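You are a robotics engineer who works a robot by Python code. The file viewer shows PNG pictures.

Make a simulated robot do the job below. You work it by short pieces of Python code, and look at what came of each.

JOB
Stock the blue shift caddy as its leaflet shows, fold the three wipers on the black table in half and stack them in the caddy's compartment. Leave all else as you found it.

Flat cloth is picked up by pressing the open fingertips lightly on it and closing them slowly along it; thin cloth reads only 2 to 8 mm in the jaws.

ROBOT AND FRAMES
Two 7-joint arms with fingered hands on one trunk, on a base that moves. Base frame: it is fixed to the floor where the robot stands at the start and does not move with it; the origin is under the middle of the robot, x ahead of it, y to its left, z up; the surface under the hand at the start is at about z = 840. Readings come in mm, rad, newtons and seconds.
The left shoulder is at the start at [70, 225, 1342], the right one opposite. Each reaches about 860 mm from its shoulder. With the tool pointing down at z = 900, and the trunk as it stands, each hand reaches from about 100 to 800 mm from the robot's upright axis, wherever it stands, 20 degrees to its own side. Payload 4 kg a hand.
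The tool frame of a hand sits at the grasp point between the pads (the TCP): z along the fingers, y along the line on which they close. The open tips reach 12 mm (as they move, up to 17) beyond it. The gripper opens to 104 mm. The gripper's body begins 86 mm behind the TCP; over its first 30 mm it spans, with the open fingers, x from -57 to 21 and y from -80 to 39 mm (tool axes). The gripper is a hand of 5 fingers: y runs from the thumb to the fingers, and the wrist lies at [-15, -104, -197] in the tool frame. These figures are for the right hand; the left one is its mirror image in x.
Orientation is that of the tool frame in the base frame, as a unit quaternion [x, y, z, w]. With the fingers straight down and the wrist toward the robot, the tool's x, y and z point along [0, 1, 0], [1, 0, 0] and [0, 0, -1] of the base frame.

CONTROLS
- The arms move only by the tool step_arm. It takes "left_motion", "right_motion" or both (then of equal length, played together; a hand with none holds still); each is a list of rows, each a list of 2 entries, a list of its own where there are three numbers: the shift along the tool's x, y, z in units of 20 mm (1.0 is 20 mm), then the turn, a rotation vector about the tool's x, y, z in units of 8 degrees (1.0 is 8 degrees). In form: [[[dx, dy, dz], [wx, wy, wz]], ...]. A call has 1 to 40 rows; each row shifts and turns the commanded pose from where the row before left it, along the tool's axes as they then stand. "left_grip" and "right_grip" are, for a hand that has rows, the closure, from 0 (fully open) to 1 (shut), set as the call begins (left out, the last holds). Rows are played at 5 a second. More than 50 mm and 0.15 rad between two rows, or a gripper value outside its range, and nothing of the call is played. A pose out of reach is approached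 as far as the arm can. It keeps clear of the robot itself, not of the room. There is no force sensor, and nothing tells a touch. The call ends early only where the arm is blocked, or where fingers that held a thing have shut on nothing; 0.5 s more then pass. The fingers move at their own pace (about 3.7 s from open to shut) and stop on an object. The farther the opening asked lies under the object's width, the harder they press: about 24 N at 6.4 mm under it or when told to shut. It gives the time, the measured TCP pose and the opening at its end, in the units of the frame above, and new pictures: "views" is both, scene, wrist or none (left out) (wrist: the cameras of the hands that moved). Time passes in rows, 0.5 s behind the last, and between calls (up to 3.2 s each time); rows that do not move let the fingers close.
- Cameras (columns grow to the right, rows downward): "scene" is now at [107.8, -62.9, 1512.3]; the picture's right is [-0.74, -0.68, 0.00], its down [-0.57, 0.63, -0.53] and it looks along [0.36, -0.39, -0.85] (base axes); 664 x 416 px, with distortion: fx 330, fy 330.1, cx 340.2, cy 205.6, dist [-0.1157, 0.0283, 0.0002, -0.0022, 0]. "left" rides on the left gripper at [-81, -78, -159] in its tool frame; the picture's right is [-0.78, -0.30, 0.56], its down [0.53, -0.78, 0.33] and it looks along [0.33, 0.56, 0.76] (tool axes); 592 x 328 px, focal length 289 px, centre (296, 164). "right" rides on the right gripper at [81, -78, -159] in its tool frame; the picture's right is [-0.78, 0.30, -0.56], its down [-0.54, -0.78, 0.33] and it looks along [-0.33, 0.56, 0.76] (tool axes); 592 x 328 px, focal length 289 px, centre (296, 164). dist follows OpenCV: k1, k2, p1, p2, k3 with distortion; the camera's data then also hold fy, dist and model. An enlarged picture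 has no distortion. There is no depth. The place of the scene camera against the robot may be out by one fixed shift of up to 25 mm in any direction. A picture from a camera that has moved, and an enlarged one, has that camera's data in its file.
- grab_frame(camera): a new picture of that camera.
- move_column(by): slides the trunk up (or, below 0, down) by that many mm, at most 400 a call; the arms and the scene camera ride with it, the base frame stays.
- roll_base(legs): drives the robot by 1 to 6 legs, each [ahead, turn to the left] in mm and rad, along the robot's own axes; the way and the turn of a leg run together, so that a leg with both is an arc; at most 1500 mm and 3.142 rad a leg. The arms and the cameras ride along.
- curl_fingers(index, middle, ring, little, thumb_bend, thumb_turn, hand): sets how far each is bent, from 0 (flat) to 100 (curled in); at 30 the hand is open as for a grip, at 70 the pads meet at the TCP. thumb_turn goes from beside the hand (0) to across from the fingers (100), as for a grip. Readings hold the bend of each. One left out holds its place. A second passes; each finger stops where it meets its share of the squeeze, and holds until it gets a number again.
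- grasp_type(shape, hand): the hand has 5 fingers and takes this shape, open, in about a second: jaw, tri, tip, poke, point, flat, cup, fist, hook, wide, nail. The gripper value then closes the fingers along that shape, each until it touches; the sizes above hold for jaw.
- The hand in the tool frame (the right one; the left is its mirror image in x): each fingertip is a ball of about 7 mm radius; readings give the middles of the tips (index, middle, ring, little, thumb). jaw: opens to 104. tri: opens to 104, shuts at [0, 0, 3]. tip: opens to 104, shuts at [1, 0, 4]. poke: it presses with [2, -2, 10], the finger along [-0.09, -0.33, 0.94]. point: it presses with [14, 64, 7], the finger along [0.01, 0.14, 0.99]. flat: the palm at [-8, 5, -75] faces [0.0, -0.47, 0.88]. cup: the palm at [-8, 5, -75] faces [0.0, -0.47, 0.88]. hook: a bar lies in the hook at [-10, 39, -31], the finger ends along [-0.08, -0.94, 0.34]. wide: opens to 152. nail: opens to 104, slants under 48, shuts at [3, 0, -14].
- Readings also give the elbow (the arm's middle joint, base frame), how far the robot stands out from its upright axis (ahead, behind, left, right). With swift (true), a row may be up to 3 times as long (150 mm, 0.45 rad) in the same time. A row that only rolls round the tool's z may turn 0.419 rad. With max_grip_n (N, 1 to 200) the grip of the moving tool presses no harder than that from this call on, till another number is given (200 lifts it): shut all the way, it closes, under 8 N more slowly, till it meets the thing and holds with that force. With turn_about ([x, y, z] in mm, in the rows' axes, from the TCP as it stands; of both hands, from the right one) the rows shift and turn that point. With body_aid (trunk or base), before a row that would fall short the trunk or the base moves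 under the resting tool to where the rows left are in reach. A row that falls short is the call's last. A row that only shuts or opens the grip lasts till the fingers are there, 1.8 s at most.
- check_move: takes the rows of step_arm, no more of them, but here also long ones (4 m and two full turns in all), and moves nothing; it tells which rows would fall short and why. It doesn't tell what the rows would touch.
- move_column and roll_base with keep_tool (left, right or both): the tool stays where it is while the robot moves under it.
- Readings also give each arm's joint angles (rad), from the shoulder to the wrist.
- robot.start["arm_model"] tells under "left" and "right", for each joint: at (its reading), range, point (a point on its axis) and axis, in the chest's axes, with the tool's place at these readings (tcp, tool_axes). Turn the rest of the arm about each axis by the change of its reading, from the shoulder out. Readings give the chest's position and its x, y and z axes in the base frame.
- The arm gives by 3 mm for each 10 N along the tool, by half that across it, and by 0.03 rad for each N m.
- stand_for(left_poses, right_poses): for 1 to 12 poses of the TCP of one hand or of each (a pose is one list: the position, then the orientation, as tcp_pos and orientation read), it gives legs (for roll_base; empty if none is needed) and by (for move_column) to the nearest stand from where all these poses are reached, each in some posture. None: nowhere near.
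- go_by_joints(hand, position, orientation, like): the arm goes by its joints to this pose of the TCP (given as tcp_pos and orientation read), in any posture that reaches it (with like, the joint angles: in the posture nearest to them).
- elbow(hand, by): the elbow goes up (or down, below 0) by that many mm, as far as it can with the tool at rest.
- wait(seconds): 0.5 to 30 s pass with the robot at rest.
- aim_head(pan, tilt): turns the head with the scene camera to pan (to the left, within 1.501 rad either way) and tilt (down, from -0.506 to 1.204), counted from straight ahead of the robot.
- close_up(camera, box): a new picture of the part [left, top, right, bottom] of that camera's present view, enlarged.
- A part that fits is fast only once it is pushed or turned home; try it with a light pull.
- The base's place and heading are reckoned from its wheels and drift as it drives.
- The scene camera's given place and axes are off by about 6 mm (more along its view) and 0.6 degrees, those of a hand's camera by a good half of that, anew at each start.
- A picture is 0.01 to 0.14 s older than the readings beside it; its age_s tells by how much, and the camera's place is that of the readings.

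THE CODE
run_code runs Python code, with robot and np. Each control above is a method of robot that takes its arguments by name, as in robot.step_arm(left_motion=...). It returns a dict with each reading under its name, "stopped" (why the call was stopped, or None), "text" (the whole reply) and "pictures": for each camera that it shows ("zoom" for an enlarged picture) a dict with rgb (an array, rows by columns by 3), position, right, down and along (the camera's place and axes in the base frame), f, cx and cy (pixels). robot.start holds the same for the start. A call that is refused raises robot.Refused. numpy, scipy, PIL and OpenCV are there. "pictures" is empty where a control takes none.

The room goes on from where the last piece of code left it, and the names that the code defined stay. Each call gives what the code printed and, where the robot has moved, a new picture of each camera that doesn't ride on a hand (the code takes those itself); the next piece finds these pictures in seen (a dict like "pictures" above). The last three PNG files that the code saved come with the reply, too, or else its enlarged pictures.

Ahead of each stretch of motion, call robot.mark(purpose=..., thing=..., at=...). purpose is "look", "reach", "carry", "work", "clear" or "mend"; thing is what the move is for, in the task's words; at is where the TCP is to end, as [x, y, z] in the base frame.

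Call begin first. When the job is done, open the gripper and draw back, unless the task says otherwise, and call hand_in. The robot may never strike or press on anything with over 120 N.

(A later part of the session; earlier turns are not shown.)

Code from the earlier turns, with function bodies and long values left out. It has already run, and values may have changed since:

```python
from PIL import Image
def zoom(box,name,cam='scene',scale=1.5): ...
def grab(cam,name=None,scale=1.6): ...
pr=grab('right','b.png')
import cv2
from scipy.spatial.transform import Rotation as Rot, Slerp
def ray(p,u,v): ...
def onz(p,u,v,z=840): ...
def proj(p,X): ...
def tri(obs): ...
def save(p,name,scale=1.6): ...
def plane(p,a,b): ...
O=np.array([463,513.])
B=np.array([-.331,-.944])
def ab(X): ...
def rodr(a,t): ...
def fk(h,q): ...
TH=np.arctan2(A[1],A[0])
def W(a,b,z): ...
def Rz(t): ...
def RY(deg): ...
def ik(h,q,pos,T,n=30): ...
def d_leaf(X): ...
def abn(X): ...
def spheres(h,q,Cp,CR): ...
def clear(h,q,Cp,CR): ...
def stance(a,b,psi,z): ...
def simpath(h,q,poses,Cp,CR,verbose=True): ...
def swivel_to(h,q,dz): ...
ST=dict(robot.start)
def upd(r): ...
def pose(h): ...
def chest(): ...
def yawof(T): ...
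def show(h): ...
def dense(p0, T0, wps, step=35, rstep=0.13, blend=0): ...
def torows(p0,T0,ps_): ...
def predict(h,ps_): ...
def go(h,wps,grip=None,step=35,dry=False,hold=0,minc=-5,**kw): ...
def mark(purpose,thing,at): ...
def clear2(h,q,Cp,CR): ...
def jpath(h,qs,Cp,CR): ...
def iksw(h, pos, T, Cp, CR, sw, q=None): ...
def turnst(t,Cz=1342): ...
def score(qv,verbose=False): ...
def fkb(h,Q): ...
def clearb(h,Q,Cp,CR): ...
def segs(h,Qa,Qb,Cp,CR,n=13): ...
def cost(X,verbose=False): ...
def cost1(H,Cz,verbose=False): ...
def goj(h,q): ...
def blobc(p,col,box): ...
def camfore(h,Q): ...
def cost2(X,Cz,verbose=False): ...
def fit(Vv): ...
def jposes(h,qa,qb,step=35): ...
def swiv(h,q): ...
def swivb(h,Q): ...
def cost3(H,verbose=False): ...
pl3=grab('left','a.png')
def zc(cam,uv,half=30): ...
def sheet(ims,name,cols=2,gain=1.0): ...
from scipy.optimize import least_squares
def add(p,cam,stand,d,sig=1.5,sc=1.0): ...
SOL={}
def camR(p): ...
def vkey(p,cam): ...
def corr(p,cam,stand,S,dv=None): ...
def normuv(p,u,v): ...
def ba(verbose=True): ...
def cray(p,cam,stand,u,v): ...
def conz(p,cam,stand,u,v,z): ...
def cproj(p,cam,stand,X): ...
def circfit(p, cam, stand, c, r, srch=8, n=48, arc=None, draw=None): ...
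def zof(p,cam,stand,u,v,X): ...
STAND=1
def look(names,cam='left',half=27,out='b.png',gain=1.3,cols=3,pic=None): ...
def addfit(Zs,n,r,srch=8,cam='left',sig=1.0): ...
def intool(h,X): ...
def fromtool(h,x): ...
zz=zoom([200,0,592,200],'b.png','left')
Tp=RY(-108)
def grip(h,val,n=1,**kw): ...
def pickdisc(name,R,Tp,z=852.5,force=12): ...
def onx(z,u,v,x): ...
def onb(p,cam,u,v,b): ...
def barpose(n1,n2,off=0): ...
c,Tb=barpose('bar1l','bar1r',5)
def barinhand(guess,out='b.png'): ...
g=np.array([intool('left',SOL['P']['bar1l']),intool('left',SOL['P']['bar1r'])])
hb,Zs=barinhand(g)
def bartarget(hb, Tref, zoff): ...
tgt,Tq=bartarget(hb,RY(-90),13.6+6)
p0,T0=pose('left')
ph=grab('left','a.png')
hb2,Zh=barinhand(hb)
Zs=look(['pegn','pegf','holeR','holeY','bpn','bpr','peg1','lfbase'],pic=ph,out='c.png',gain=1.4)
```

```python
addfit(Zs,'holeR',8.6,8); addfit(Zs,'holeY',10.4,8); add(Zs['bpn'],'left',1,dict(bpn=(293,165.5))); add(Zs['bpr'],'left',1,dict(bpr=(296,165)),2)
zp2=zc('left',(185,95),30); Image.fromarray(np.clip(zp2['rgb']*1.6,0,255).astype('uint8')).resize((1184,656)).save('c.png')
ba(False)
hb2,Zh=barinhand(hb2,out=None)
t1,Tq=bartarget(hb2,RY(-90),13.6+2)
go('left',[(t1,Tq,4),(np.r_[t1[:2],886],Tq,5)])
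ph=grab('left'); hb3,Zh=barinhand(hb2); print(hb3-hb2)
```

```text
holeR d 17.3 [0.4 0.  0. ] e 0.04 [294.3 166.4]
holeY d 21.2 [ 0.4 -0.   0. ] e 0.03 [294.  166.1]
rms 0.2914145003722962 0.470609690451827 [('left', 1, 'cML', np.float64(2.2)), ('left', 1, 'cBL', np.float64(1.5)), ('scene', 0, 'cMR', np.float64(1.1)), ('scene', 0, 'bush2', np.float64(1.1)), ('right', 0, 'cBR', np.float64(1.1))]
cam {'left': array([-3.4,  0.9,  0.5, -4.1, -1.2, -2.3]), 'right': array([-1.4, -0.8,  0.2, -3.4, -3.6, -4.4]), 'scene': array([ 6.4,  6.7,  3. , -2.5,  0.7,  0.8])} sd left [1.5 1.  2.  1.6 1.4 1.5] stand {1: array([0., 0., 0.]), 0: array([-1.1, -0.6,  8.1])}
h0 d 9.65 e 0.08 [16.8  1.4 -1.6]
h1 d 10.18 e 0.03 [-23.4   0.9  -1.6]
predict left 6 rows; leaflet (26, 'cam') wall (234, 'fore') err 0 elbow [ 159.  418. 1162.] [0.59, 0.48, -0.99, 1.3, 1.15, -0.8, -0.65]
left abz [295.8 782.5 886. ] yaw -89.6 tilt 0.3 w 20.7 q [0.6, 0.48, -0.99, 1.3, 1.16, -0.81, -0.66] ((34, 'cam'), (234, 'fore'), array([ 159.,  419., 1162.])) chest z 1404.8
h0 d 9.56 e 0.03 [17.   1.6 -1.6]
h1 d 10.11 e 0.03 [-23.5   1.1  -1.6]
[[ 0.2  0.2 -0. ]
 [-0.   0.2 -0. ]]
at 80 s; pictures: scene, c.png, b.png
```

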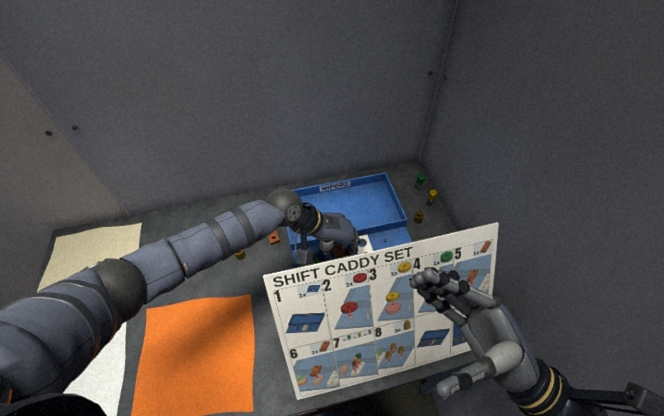

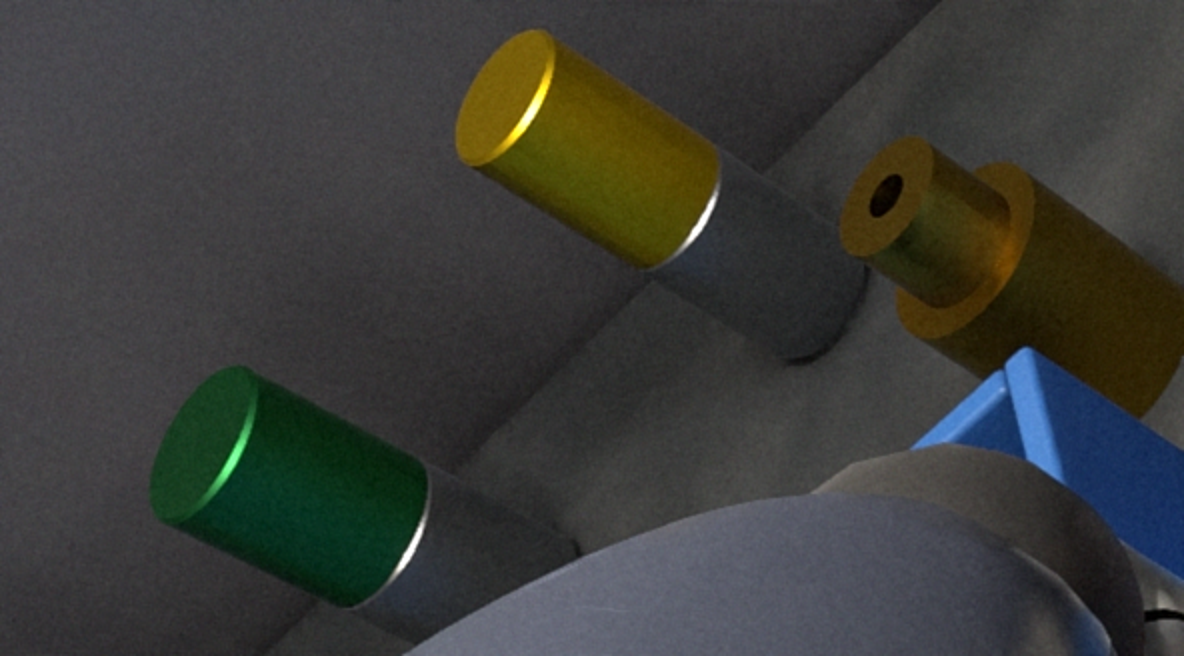

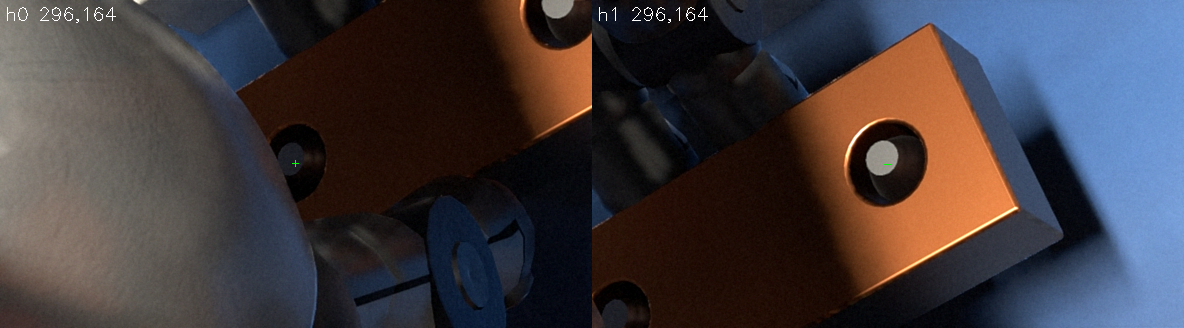

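```python
addfit({'pegn':Zh['h1']},'pegn',2.1,6)
add(zp2,'left',1,dict(plugG=(203,445),plugY=(505,99),bush3=(886,196)),1.5,2)
go('left',[(np.r_[t1[:2],866],Tq,10),(np.r_[t1[:2],860.6],Tq,3)])
hb3,Zh=barinhand(hb2); 
assert np.abs(hb3-hb2).max()<2
mark('clear','the first copper bar',np.r_[t1[:2],920])
grip('left',0.68)
c,Tb=barpose('bar2f','bar2n',6); Tl=Tb@Rot.from_euler('x',-7,degrees=True).as_matrix(); c2b=c-2*Tb[:,1]
mark('reach','the second copper bar',[c[0],c[1],853.5])
go('left',[(np.r_[t1[:2],905],Tq,22),(W(345,765,918),Tq),(W(410,670,915),Tl),(np.r_[c2b[:2],893],Tl)],grip=0.68)
print(ST['left_fingertips'])
ph=grab('left','a.png')
Zs=look(['bar2f','bar2n',('f',fromtool('left',[-9,35,-20]))],pic=ph,out='b.png',gain=1.6)
Zc=look([('f',fromtool('left',[-9,10,-20]))],cam='scene',out='c.png',half=30,gain=2.0)
```

```text
pegn d 4.2 [-0.1 -0.4  0. ] e 0.01 [289.9 157.9]
predict left 5 rows; leaflet (37, 'cam') wall (235, 'fore') err 0 elbow [ 153.  428. 1155.] [0.58, 0.45, -0.99, 1.21, 1.18, -0.76, -0.73]
left abz [296.  782.9 861. ] yaw -89.0 tilt 0.5 w 20.3 q [0.57, 0.45, -0.99, 1.21, 1.18, -0.76, -0.74] ((40, 'fore'), (236, 'fore'), array([ 152.,  427., 1155.])) chest z 1404.8
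h0 d 9.07 e 0.15 [16.3  1.  -1.6]
h1 d 10.27 e 0.03 [-23.4   0.9  -1.6]
grip 32.5 [[-8.6, 24.8, 4.0], [9.5, 24.1, 3.9], [24.6, -7.6, -57.5], [36.3, -7.8, -63.7], [-0.3, -25.3, 2.9]]
predict left 11 rows; leaflet (24, 'cam') wall (102, 'fing') err 0 elbow [ 165.  366. 1185.] [0.58, 0.64, -0.71, 0.96, 1.66, -0.86, -1.27]
left abz [430.6 628.4 893.5] yaw -80.3 tilt 6.8 w 32.5 q [0.58, 0.64, -0.7, 0.96, 1.66, -0.87, -1.27] ((166, 'cam'), (102, 'fing'), array([ 166.,  367., 1185.])) chest z 1405.0
[[-8.6, 24.8, 4.0], [9.5, 24.1, 3.9], [25.1, -6.2, -54.7], [37.4, -8.0, -62.0], [-0.3, -25.3, 2.9]]
at 85 s; pictures: scene, a.png, b.png, c.png
```

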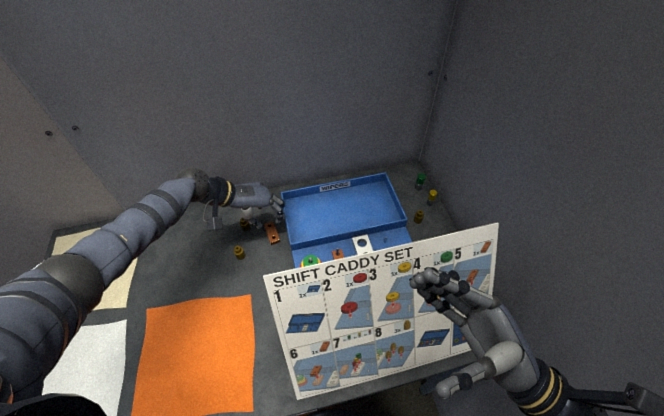

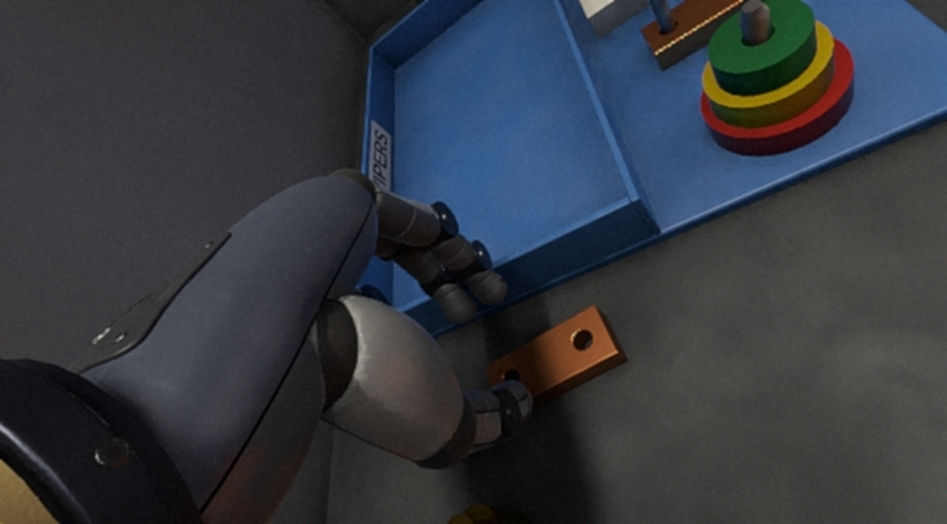

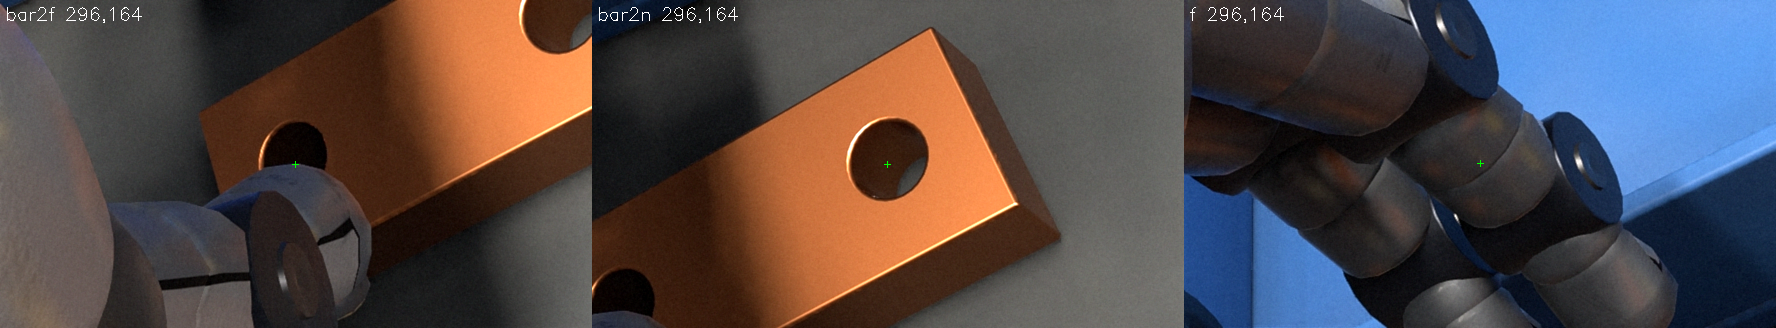

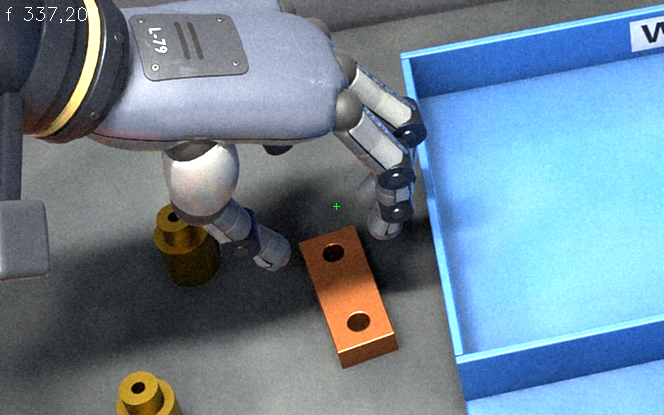

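```python
def ctri(obs):
    A_=np.zeros((3,3));b_=np.zeros(3);R=[]
    for p,cam,u,v in obs:
        o,d=cray(p,cam,STAND,u,v); M=np.eye(3)-np.outer(d,d); A_+=M; b_+=M@o; R.append((o,M))
    X=np.linalg.solve(A_,b_); return X,[round(float(np.linalg.norm(M@(X-o))),1) for o,M in R]
for n,a_,b_ in [('PIP',(Zs['f'],'left',274,28),(Zc['f'],'scene',397,177)),('DIP',(Zs['f'],'left',402,165),(Zc['f'],'scene',397,211)),('thIP',(Zs['bar2f'],'left',291,270),(Zc['f'],'scene',238,251))]:
    X,e=ctri([a_,b_]); print(n,intool('left',X),ab(X),e)
o,d=cray(Zc['f'],'scene',1,411,133); ot=intool('left',o); dt=pose('left')[1].T@d; X=fromtool('left',ot+dt*(1.5-ot[0])/dt[0]); print('mid PIP',intool('left',X),ab(X))
print('mm/px',np.linalg.norm(X-o)/Zc['f']['f'])
addfit(Zs,'bar2n',5,8)
print('wall foot',ab(conz(ph,'left',1,560/1.6,277/1.6,848)),ab(conz(ph,'left',1,480/1.6,315/1.6,848)),'wall top',ab(conz(ph,'left',1,560/1.6,239/1.6,879)),ab(conz(ph,'left',1,630/1.6,203/1.6,879)))
print('cam box',[intool('left',ctri([(Zc['f'],'scene',u,v),(Zc['f'],'scene',u+0.01,v)])[0]) for u,v in []])
```

```text
PIP [-19.7  38.3 -36.3] [416.9 664.9 934.1] [0.0, 0.0]
DIP [-17.6  32.3 -12.1] [418.5 661.6 909.4] [0.1, 0.1]
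thIP [-11.2 -33.7 -21.8] [413.6 594.7 911.1] [0.9, 0.9]
mid PIP [  1.5  50.6 -33.3] [440.  673.7 932.5]
mm/px 0.4295285212150663
bar2n d 10.2 [-0.4 -0.4  0. ] e 0.04 [296.6 159.4]
wall foot [410.6 676.  848. ] [462.2 674.2 848. ] wall top [394.9 674.7 879. ] [360.9 675.9 879. ]
cam box []
at 85 s; pictures: none, as the robot has not moved
```

```python
ba(False)
c,Tb=barpose('bar2f','bar2n',6); Tl=Tb@Rot.from_euler('x',-8,degrees=True).as_matrix(); c2b=c-4.3*Tb[:,1]
go('left',[(np.r_[c2b[:2],880],Tl),(np.r_[c2b[:2],862],Tl,9),(np.r_[c2b[:2],854.2],Tl,4)])
print(ab(c2b))
grip('left',1.0,max_grip_n=18)
g=np.array([intool('left',SOL['P'][n]-4*Tb[:,1]) for n in ('bar2f','bar2n')]); print(g)
hb,Zs=barinhand(g); pg=grab('left','a.png')
```

```text
rms 0.2872363557677113 0.4672529702606402 [('left', 1, 'cML', np.float64(2.2)), ('left', 1, 'cBL', np.float64(1.6)), ('scene', 0, 'cMR', np.float64(1.2)), ('scene', 0, 'bush2', np.float64(1.1)), ('right', 0, 'cBR', np.float64(1.1))]
cam {'left': array([-3.9,  0.7, -0.1, -3.9, -1.2, -2.3]), 'right': array([-1. , -0.9, -0.4, -3.2, -3.5, -4.3]), 'scene': array([ 6.4,  6.2,  2.4, -2.5,  0.7,  0.8])} sd left [1.4 0.9 1.8 1.6 1.3 1.5] stand {1: array([0., 0., 0.]), 0: array([-1.1, -0.7,  8.1])}
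predict left 5 rows; leaflet (156, 'fore') wall (103, 'fing') err 0 elbow [ 163.  393. 1172.] [0.58, 0.55, -0.66, 0.76, 1.72, -0.86, -1.47]
left abz [429.8 626.3 855.8] yaw -79.9 tilt 7.9 w 32.7 q [0.57, 0.55, -0.65, 0.77, 1.7, -0.86, -1.46] ((156, 'fore'), (102, 'fing'), array([ 162.,  392., 1173.])) chest z 1405.1
[429.7 626.3 855.4]
grip 22.2 [[-8.1, 19.2, 4.2], [8.4, 19.3, 3.9], [24.6, -7.2, -59.5], [36.4, -7.3, -65.4], [-1.3, -17.1, 1.5]]
[[ 14.    0.8  -1. ]
 [-25.9   0.6  -1. ]]
h0 d 9.68 e 0.07 [14.1  2.4 -0.8]
h1 d 10.13 e 0.06 [-26.    2.9  -0.7]
at 88 s; pictures: scene, b.png, a.png
```

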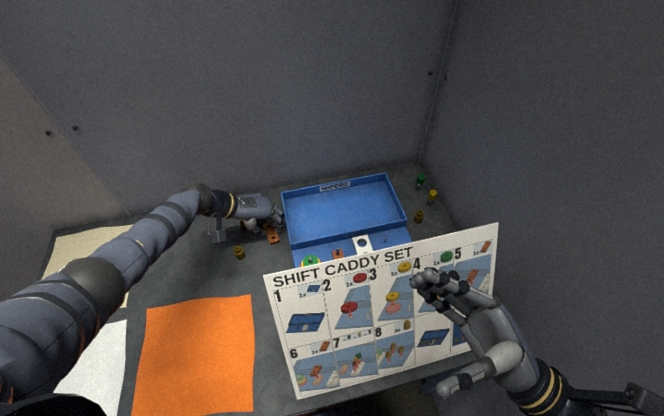

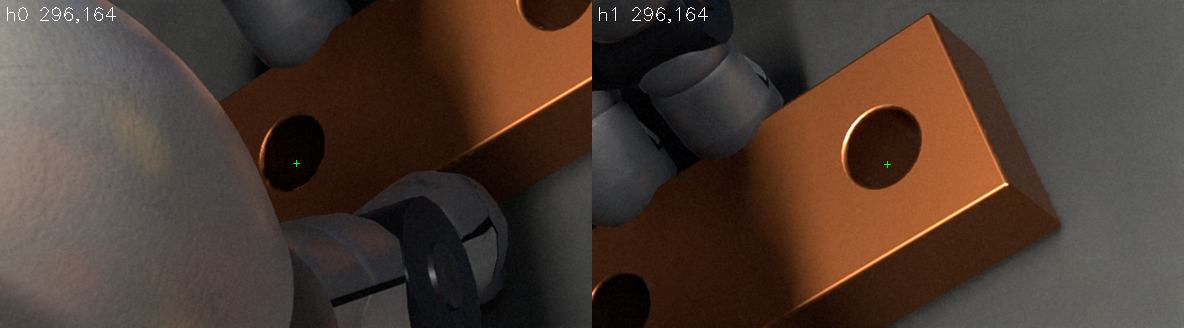

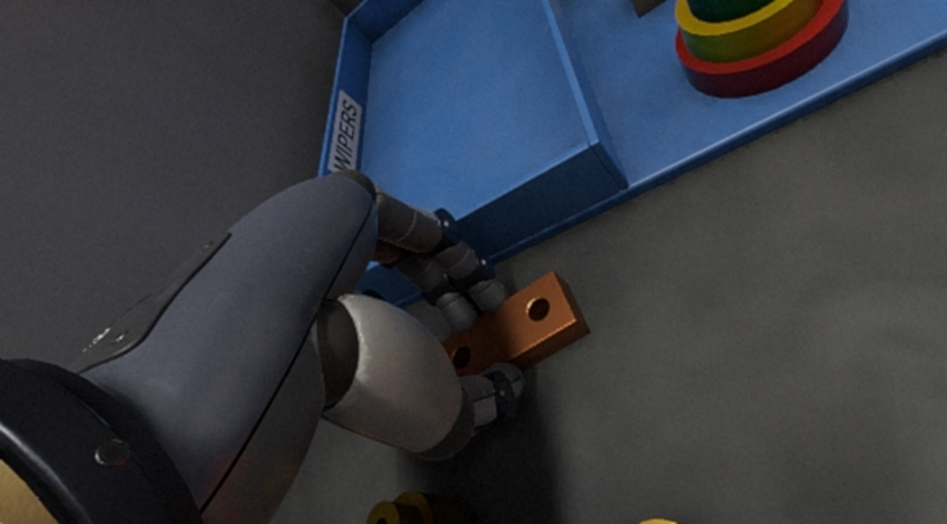

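```python
def barpnp(obs,x0):
    # bar frame: x toward the far hole, y toward the fingers, z down, origin in the top face's middle
    def f(x):
        R=Rot.from_rotvec(x[3:]).as_matrix(); r=[]
        for p,X,uv in obs: r+=list(cproj(p,'left',STAND,x[:3]+R@np.array(X,float))[0]-uv)
        return r
    r=least_squares(f,x0,x_scale=[1,1,1,.02,.02,.02]); R=Rot.from_rotvec(r.x[3:]).as_matrix()
    print('rms %.1f'%np.sqrt(np.mean(np.square(r.fun))),'centre',ab(r.x[:3]),'tool',intool('left',r.x[:3]),'slopes deg',np.degrees(np.arcsin(R[2,:2])))
    return r.x[:3],R
x0=np.r_[fromtool('left',hb.mean(0)),Rot.from_matrix(Tb).as_rotvec()]
hv=[cproj(Zs[k],'left',1,fromtool('left',hb[i]))[0] for i,k in enumerate(('h0','h1'))]
barpnp([(Zs['h0'],(20,0,0),hv[0]),(Zs['h1'],(-20,0,0),hv[1]),(Zs['h1'],(-31.7,12.7,0),(338,12.5)),(Zs['h1'],(-31.7,-12.7,0),(415,183.5)),(Zs['h1'],(-31.7,-12.7,13.5),(468,223))],x0)
p0,T0=pose('left')
mark('carry','the second copper bar onto the two pegs',W(297,784,875))
go('left',[(p0+[0,0,16],T0,8)])
print(ST['left_fingertips'])
hb2,Zs2=barinhand(hb)
```

```text
rms 0.8 centre [424.2 629.7 855.3] tool [-6.   2.8 -0.6] slopes deg [-0.  -0.1]
predict left 2 rows; leaflet (160, 'fore') wall (103, 'fing') err 0 elbow [ 161.  380. 1176.] [0.56, 0.59, -0.66, 0.86, 1.69, -0.86, -1.39]
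left abz [430.  625.6 870.1] yaw -79.9 tilt 7.8 w 21.9 q [0.56, 0.59, -0.66, 0.86, 1.68, -0.86, -1.38] ((165, 'fore'), (102, 'fing'), array([ 161.,  380., 1176.])) chest z 1405.0
[[-9.7, 18.9, 3.9], [8.4, 19.3, 3.9], [25.1, -6.1, -65.2], [36.8, -5.5, -71.1], [-1.3, -17.1, 1.5]]
h0 d 9.70 e 0.07 [13.7  2.3 -0.8]
h1 d 10.14 e 0.03 [-26.7   2.1  -0.8]
at 89 s; pictures: scene, b.png
```

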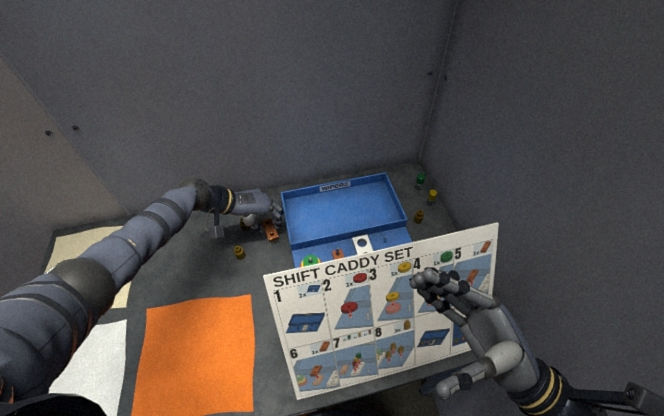

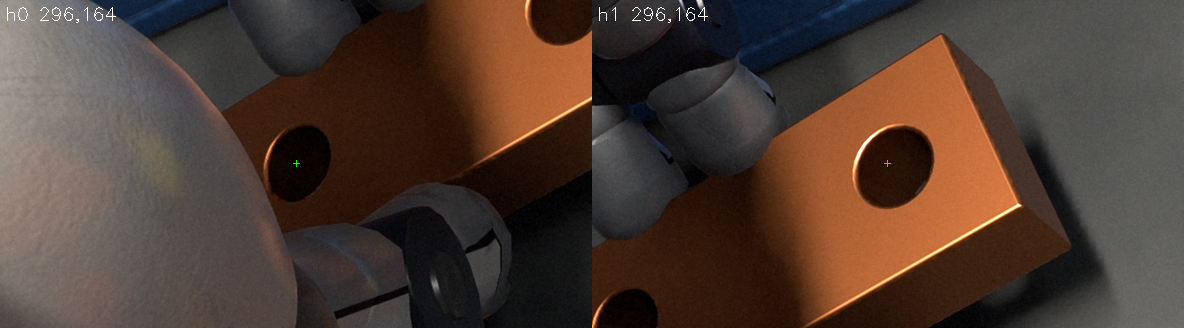

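```python
hv=[cproj(Zs2[k],'left',1,fromtool('left',hb2[i]))[0] for i,k in enumerate(('h0','h1'))]
x0=np.r_[fromtool('left',hb2.mean(0)),Rot.from_matrix(Tb).as_rotvec()]
cb,Rb=barpnp([(Zs2['h0'],(20,0,0),hv[0]),(Zs2['h1'],(-20,0,0),hv[1]),(Zs2['h1'],(-31.7,12.7,0),(350,33)),(Zs2['h1'],(-31.7,-12.7,0),(426,204.5)),(Zs2['h1'],(-31.7,-12.7,13.5),(479,247))],x0)
sheet([cv2.resize(Zs['h1']['rgb'],None,fx=1.5,fy=1.5),cv2.resize(Zs2['h1']['rgb'],None,fx=1.5,fy=1.5)],'a.png',gain=1.6)
```

```text
rms 0.6 centre [424.  628.9 871.2] tool [-6.5  2.3 -0.8] slopes deg [ 0.6 -0.9]
at 89 s; pictures: a.png
```

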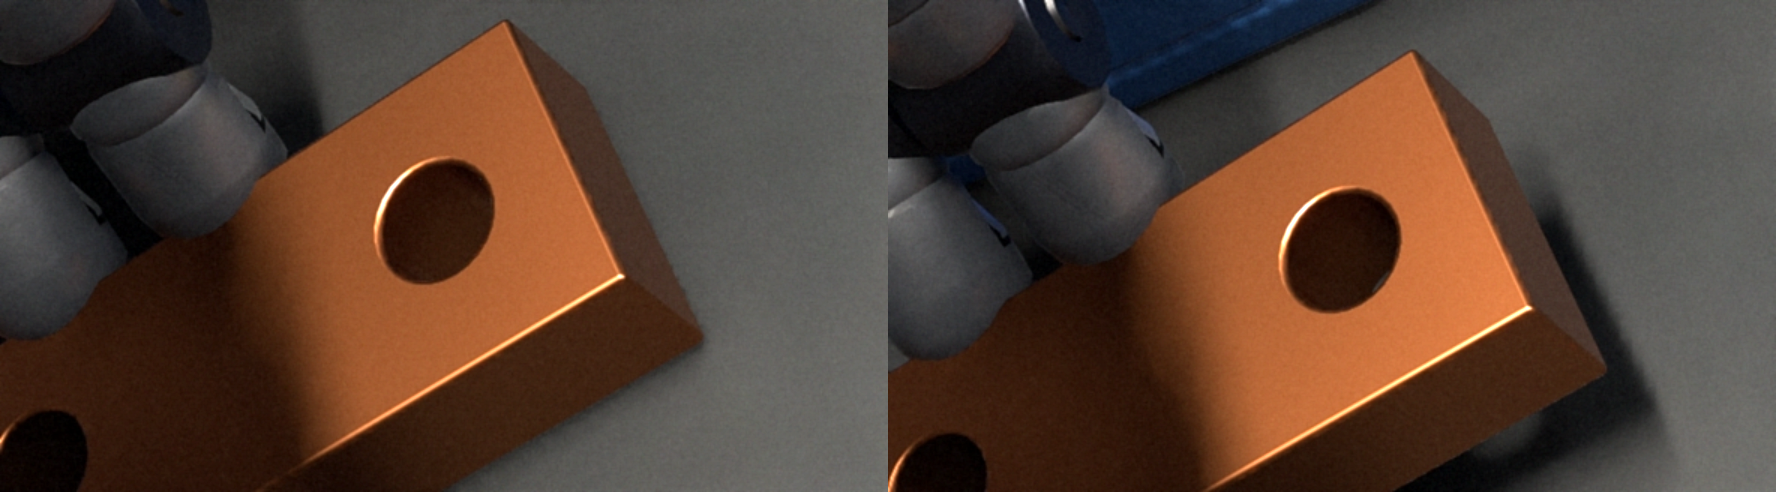

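```python
p0,T0=pose('left')
tgt,Tq=bartarget(hb2,T0,13.6+6); print(ab(tgt),yawof(Tq))
go('left',[(W(430,626,903),T0,20),(W(410,690,920),T0),(W(350,778,917),Tq),(tgt,Tq,18)])
hb3,Zh=barinhand(hb2)
for k,n in enumerate(('pegf','pegn')): print(n,fromtool('left',hb3[k])-SOL['P'][n])
Zs=look(['holeR','holeY','bpn','bpr'],out='c.png',gain=1.2,cols=2)
```

```text
[298.9 781.7 907.9] -89.3758973078938
predict left 11 rows; leaflet (32, 'cam') wall (102, 'fing') err 0 elbow [ 150.  396. 1160.] [0.54, 0.53, -0.91, 1.36, 1.28, -0.74, -0.79]
left abz [298.  781.3 908. ] yaw -89.7 tilt 7.9 w 21.9 q [0.55, 0.54, -0.93, 1.37, 1.3, -0.73, -0.79] ((32, 'cam'), (233, 'fore'), array([ 152.,  394., 1163.])) chest z 1405.5
h0 d 9.84 e 0.11 [13.8  2.3 -0.8]
h1 d 10.18 e 0.03 [-26.4   1.9  -0.8]
pegf [-0.5  0.6 19.8]
pegn [-0.5  0.9 19.5]
at 92 s; pictures: scene, b.png, c.png
```

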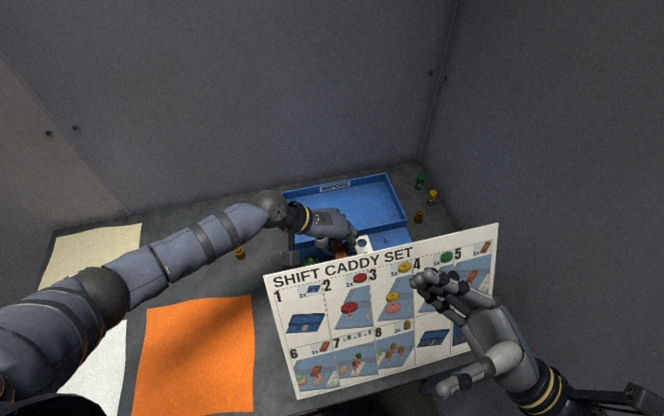

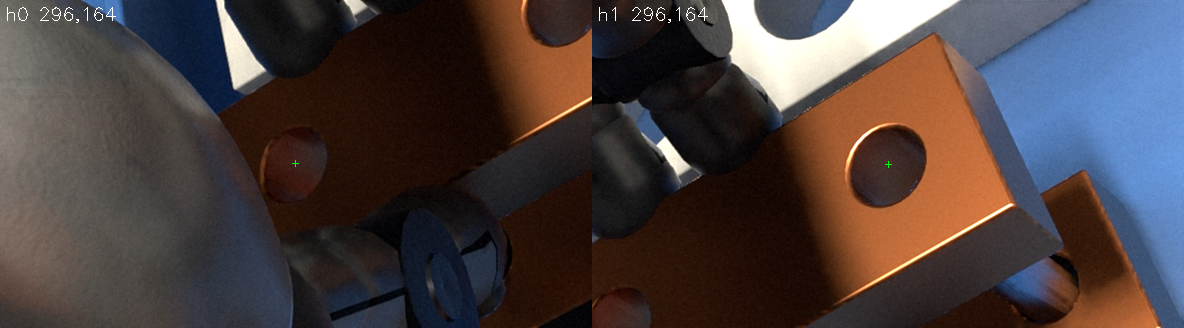

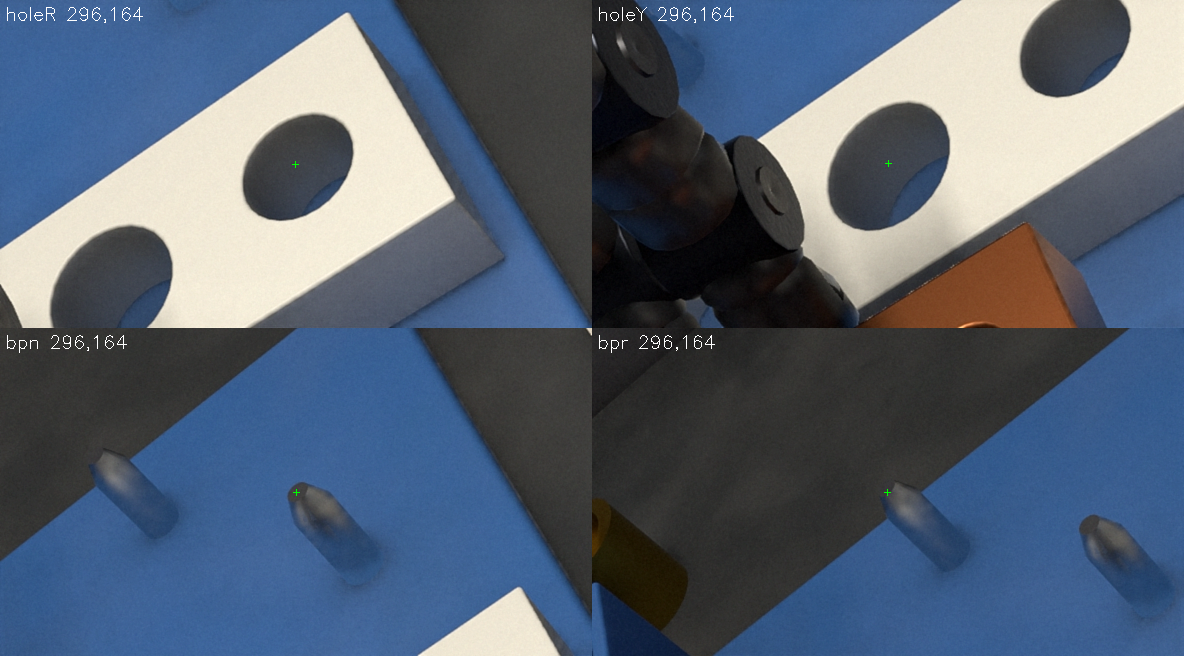

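```python
addfit(Zs,'holeR',8.6,8); addfit(Zs,'holeY',10.5,8); add(Zs['bpn'],'left',1,dict(bpn=(297,165.5)))
t1,Tq=bartarget(hb3,Tq,13.6+2)
go('left',[(t1,Tq,4),(np.r_[t1[:2],884],Tq,5),(np.r_[t1[:2],876.8],Tq,3)])
hb4,Zh=barinhand(hb3); print(hb4-hb3)
```

```text
holeR d 17.3 [0.3 0.5 0. ] e 0.04 [296.8 166.9]
holeY d 21.3 [0.2 0.2 0. ] e 0.04 [295.6 165.8]
predict left 9 rows; leaflet (33, 'cam') wall (233, 'fore') err 0 elbow [ 145.  407. 1154.] [0.53, 0.49, -0.93, 1.26, 1.34, -0.69, -0.89]
left abz [298.3 782.4 876.8] yaw -89.4 tilt 7.9 w 21.5 q [0.52, 0.49, -0.93, 1.26, 1.34, -0.69, -0.89] ((46, 'cam'), (234, 'fore'), array([ 145.,  407., 1153.])) chest z 1405.5
h0 d 10.29 e 0.13 [14.3  1.2 -1. ]
h1 d 10.24 e 0.03 [-25.8   1.4  -0.9]
[[ 0.4 -1.1 -0.1]
 [ 0.7 -0.5 -0.1]]
at 94 s; pictures: scene, b.png
```

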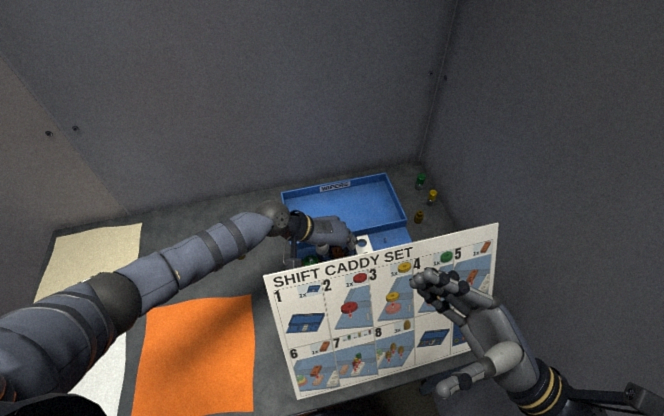

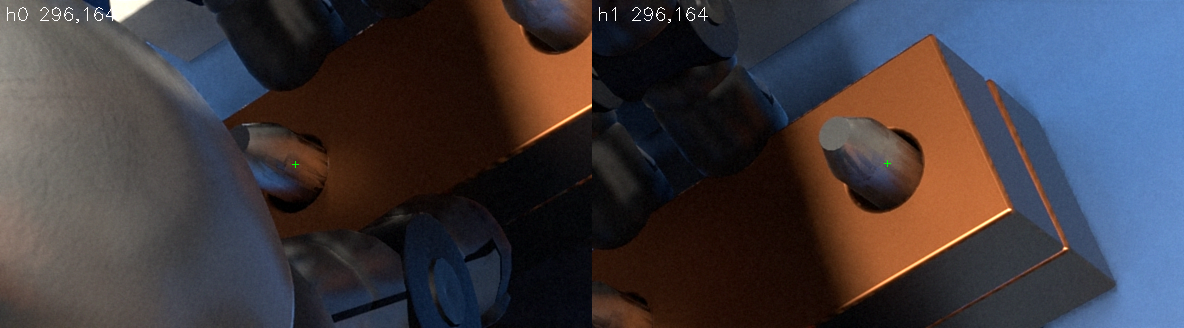

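```python
mark('clear','the second copper bar',W(330,790,935))
grip('left',0.68)
go('left',[(np.r_[t1[:2],905],Tq,15),(W(335,800,940),RY(-105))])
ph=grab('left','a.png')
g=np.clip((ph['rgb']/255.)**0.6*300,0,255).astype('uint8'); Image.fromarray(g).resize((1184,656),Image.LANCZOS).save('a.png')
z=robot.close_up(camera='scene',box=[400,190,600,400])['pictures']['zoom']; Image.fromarray(np.clip((z['rgb']/255.)**0.6*300,0,255).astype('uint8')).resize((1328,830)).save('b.png')
ps=grab('scene'); Image.fromarray(np.clip((ps['rgb']/255.)**0.6*300,0,255).astype('uint8')).resize((1328,830)).save('c.png')
```

```text
grip 33.1 [[-8.9, 23.2, 4.5], [9.0, 22.9, 4.6], [25.1, -6.2, -60.3], [36.5, -8.0, -64.5], [0.5, -25.2, 2.8]]
predict left 5 rows; leaflet (33, 'cam') wall (168, 'fore') err 0 elbow [ 195.  459. 1196.] [0.79, 0.41, -0.99, 1.11, 1.41, -1.04, -1.04]
left abz [336.2 799.8 939.1] yaw -104.9 tilt 0.4 w 33.1 q [0.79, 0.41, -0.97, 1.1, 1.41, -1.04, -1.05] ((74, 'fore'), (166, 'fore'), array([ 194.,  460., 1195.])) chest z 1405.5
at 96 s; pictures: scene, a.png, b.png, c.png
```

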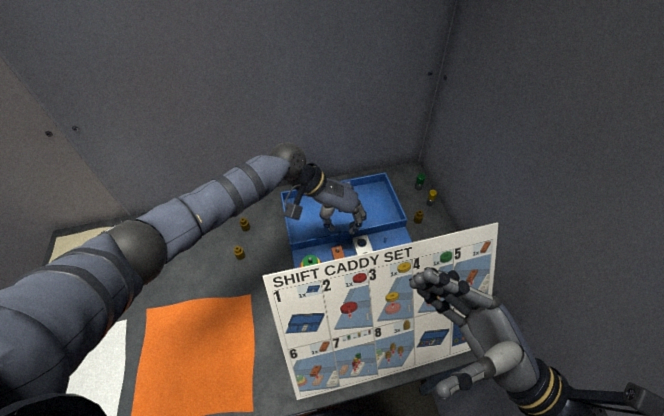

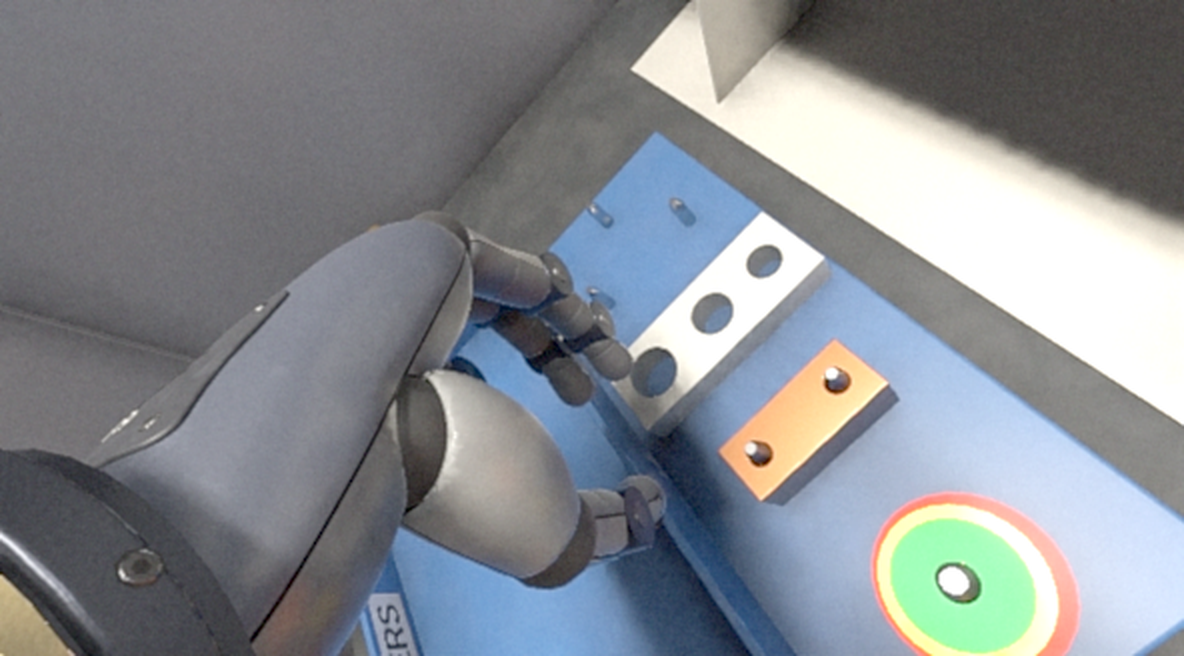

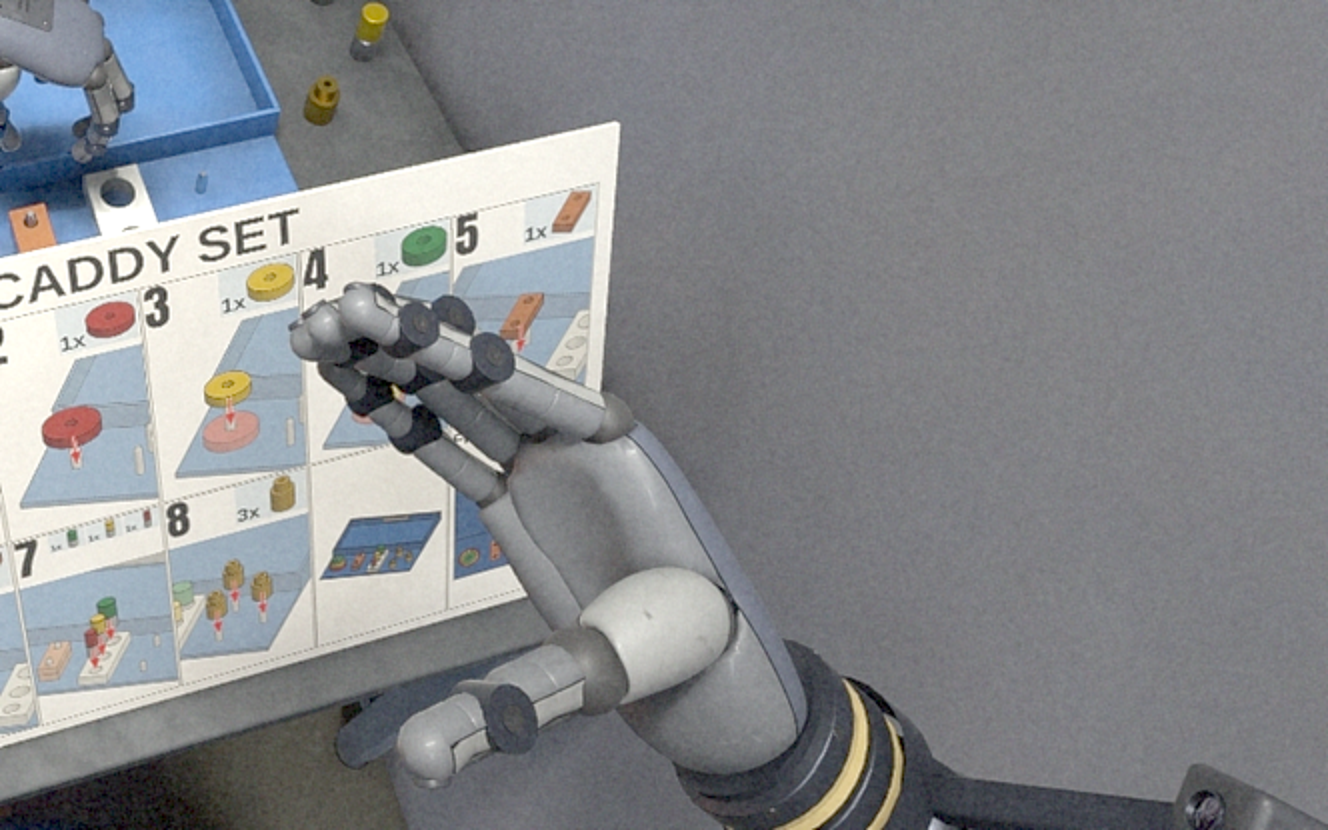

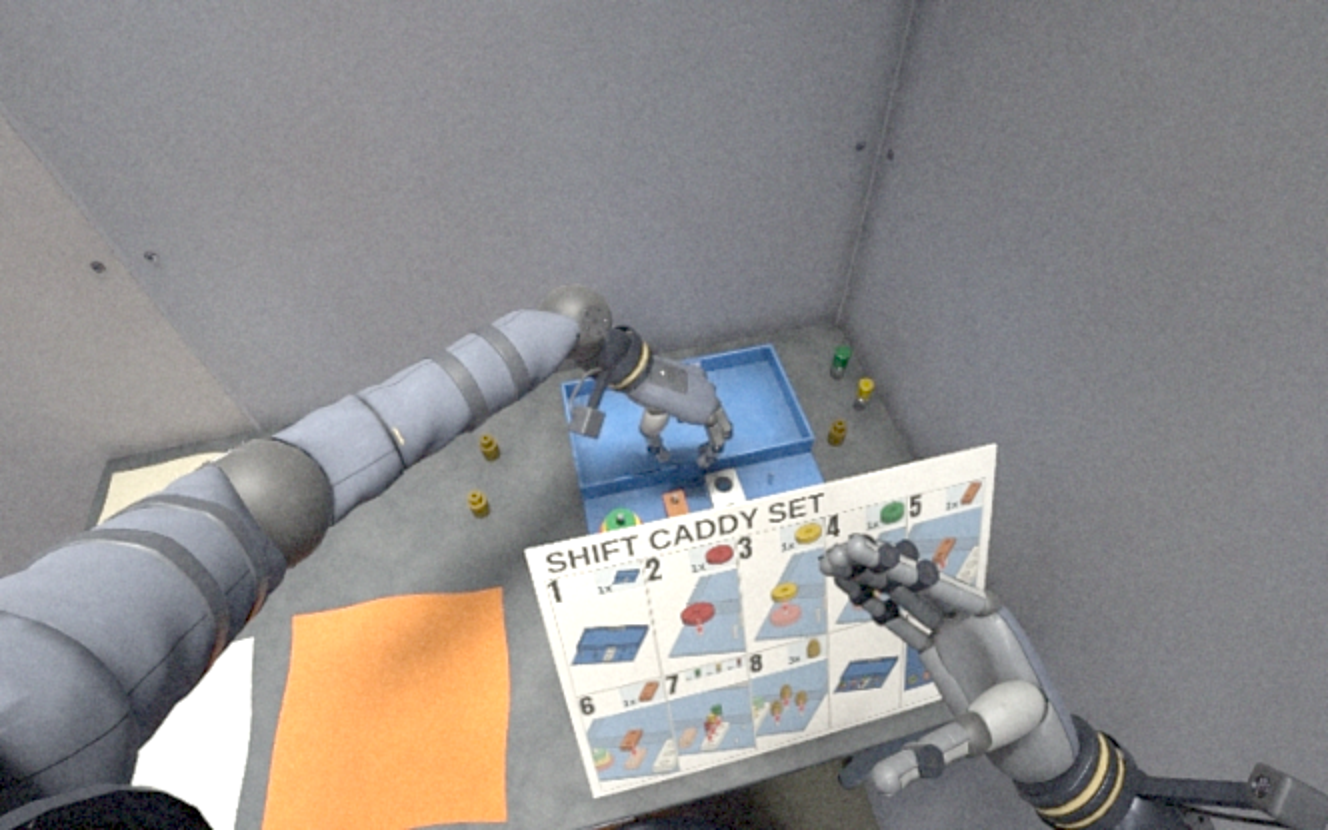

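```python
Zs=look(['holeG','holeY','holeR','bpf','bpn','bpr','pegn','pegf','peg1'],pic=ph,out='c.png',gain=1.0)
addfit(Zs,'holeG',12.5,10); addfit(Zs,'holeY',10.6,8); addfit(Zs,'holeR',8.6,8); addfit(Zs,'pegn',2.1,6); addfit(Zs,'pegf',2.1,6); addfit(Zs,'peg1',3,6)
def ctri2(obs):
    A_=np.zeros((3,3));b_=np.zeros(3);R=[]
    for p,cam,st,u,v in obs:
        o,d=cray(p,cam,st,u,v); M=np.eye(3)-np.outer(d,d); A_+=M; b_+=M@o; R.append((o,M))
    X=np.linalg.solve(A_,b_); return ab(X),[round(float(np.linalg.norm(M@(X-o))),1) for o,M in R]
print('bolt back',ctri2([(pr,'right',0,917/1.6,215/1.6),(ps,'scene',1,860/2,146/2)]),'bolt right',ctri2([(pr,'right',0,935/1.6,261/1.6),(ps,'scene',1,890/2,155/2)]))
print('right edge',ab(conz(ph,'left',1,460/2,190/2,841.5)),ab(conz(ph,'left',1,600/2,22/2,841.5)),ab(conz(zp2,'left',1,550/2,372/2,841.5)))
o,d=cray(ph,'left',1,10/2,305/2); o2,d2=cray(ps,'scene',1,865/2,200/2); t=np.linalg.solve(np.c_[d[:2],-d2[:2]],(o2-o)[:2]); print('corner',ab(o+t[0]*d))
print('base',ab(np.array(ST['chest position'])),np.degrees(ST['robot x, y, heading'][2]-TH))
qr=np.array(ST['right_joint angles'])
for st in [(-195,735,-58),(-195,750,-58),(-190,730,-70),(-195,735,-75),(-222,637,-60)]: print(st,clearb('right',qr[None],*stance(*st,1405))[0][0])
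```

```text
holeG d 25.2 [0.5 0.6 0. ] e 0.05 [297.1 168.5]
holeY d 21.2 [0.5 0.6 0. ] e 0.04 [297.7 168.1]
holeR d 17.2 [0.6 0.7 0. ] e 0.03 [297.9 168.6]
pegn d 4.1 [0.5 0.5 0. ] e 0.03 [298.2 169.6]
pegf d 4.1 [0.2 0.3 0. ] e 0.03 [297.1 166.8]
peg1 d 6.1 [0.4 0.3 0. ] e 0.02 [297.2 169.3]
bolt back (array([ 595.5, 1096. , 1151.5]), [0.0, 0.0]) bolt right (array([ 571.2, 1127. , 1149.3]), [0.2, 0.2])
right edge [ 358.1 1114.4  841.5] [ 191.5 1116.   841.5] [ 474.3 1120.1  841.5]
corner [ 580.2 1111.7 1031.3]
base [-220.6  640.6 1405.5] -25.65470453871363
(-195, 735, -58) [225.4  23.2 331.   76.1]
(-195, 750, -58) [225.8   8.2 331.   76.1]
(-190, 730, -70) [281.   39.1 352.8  76.1]
(-195, 735, -75) [311.7  32.7 366.9  76.1]
(-222, 637, -60) [259.  125.3 342.5  76.1]
at 96 s; pictures: c.png
```

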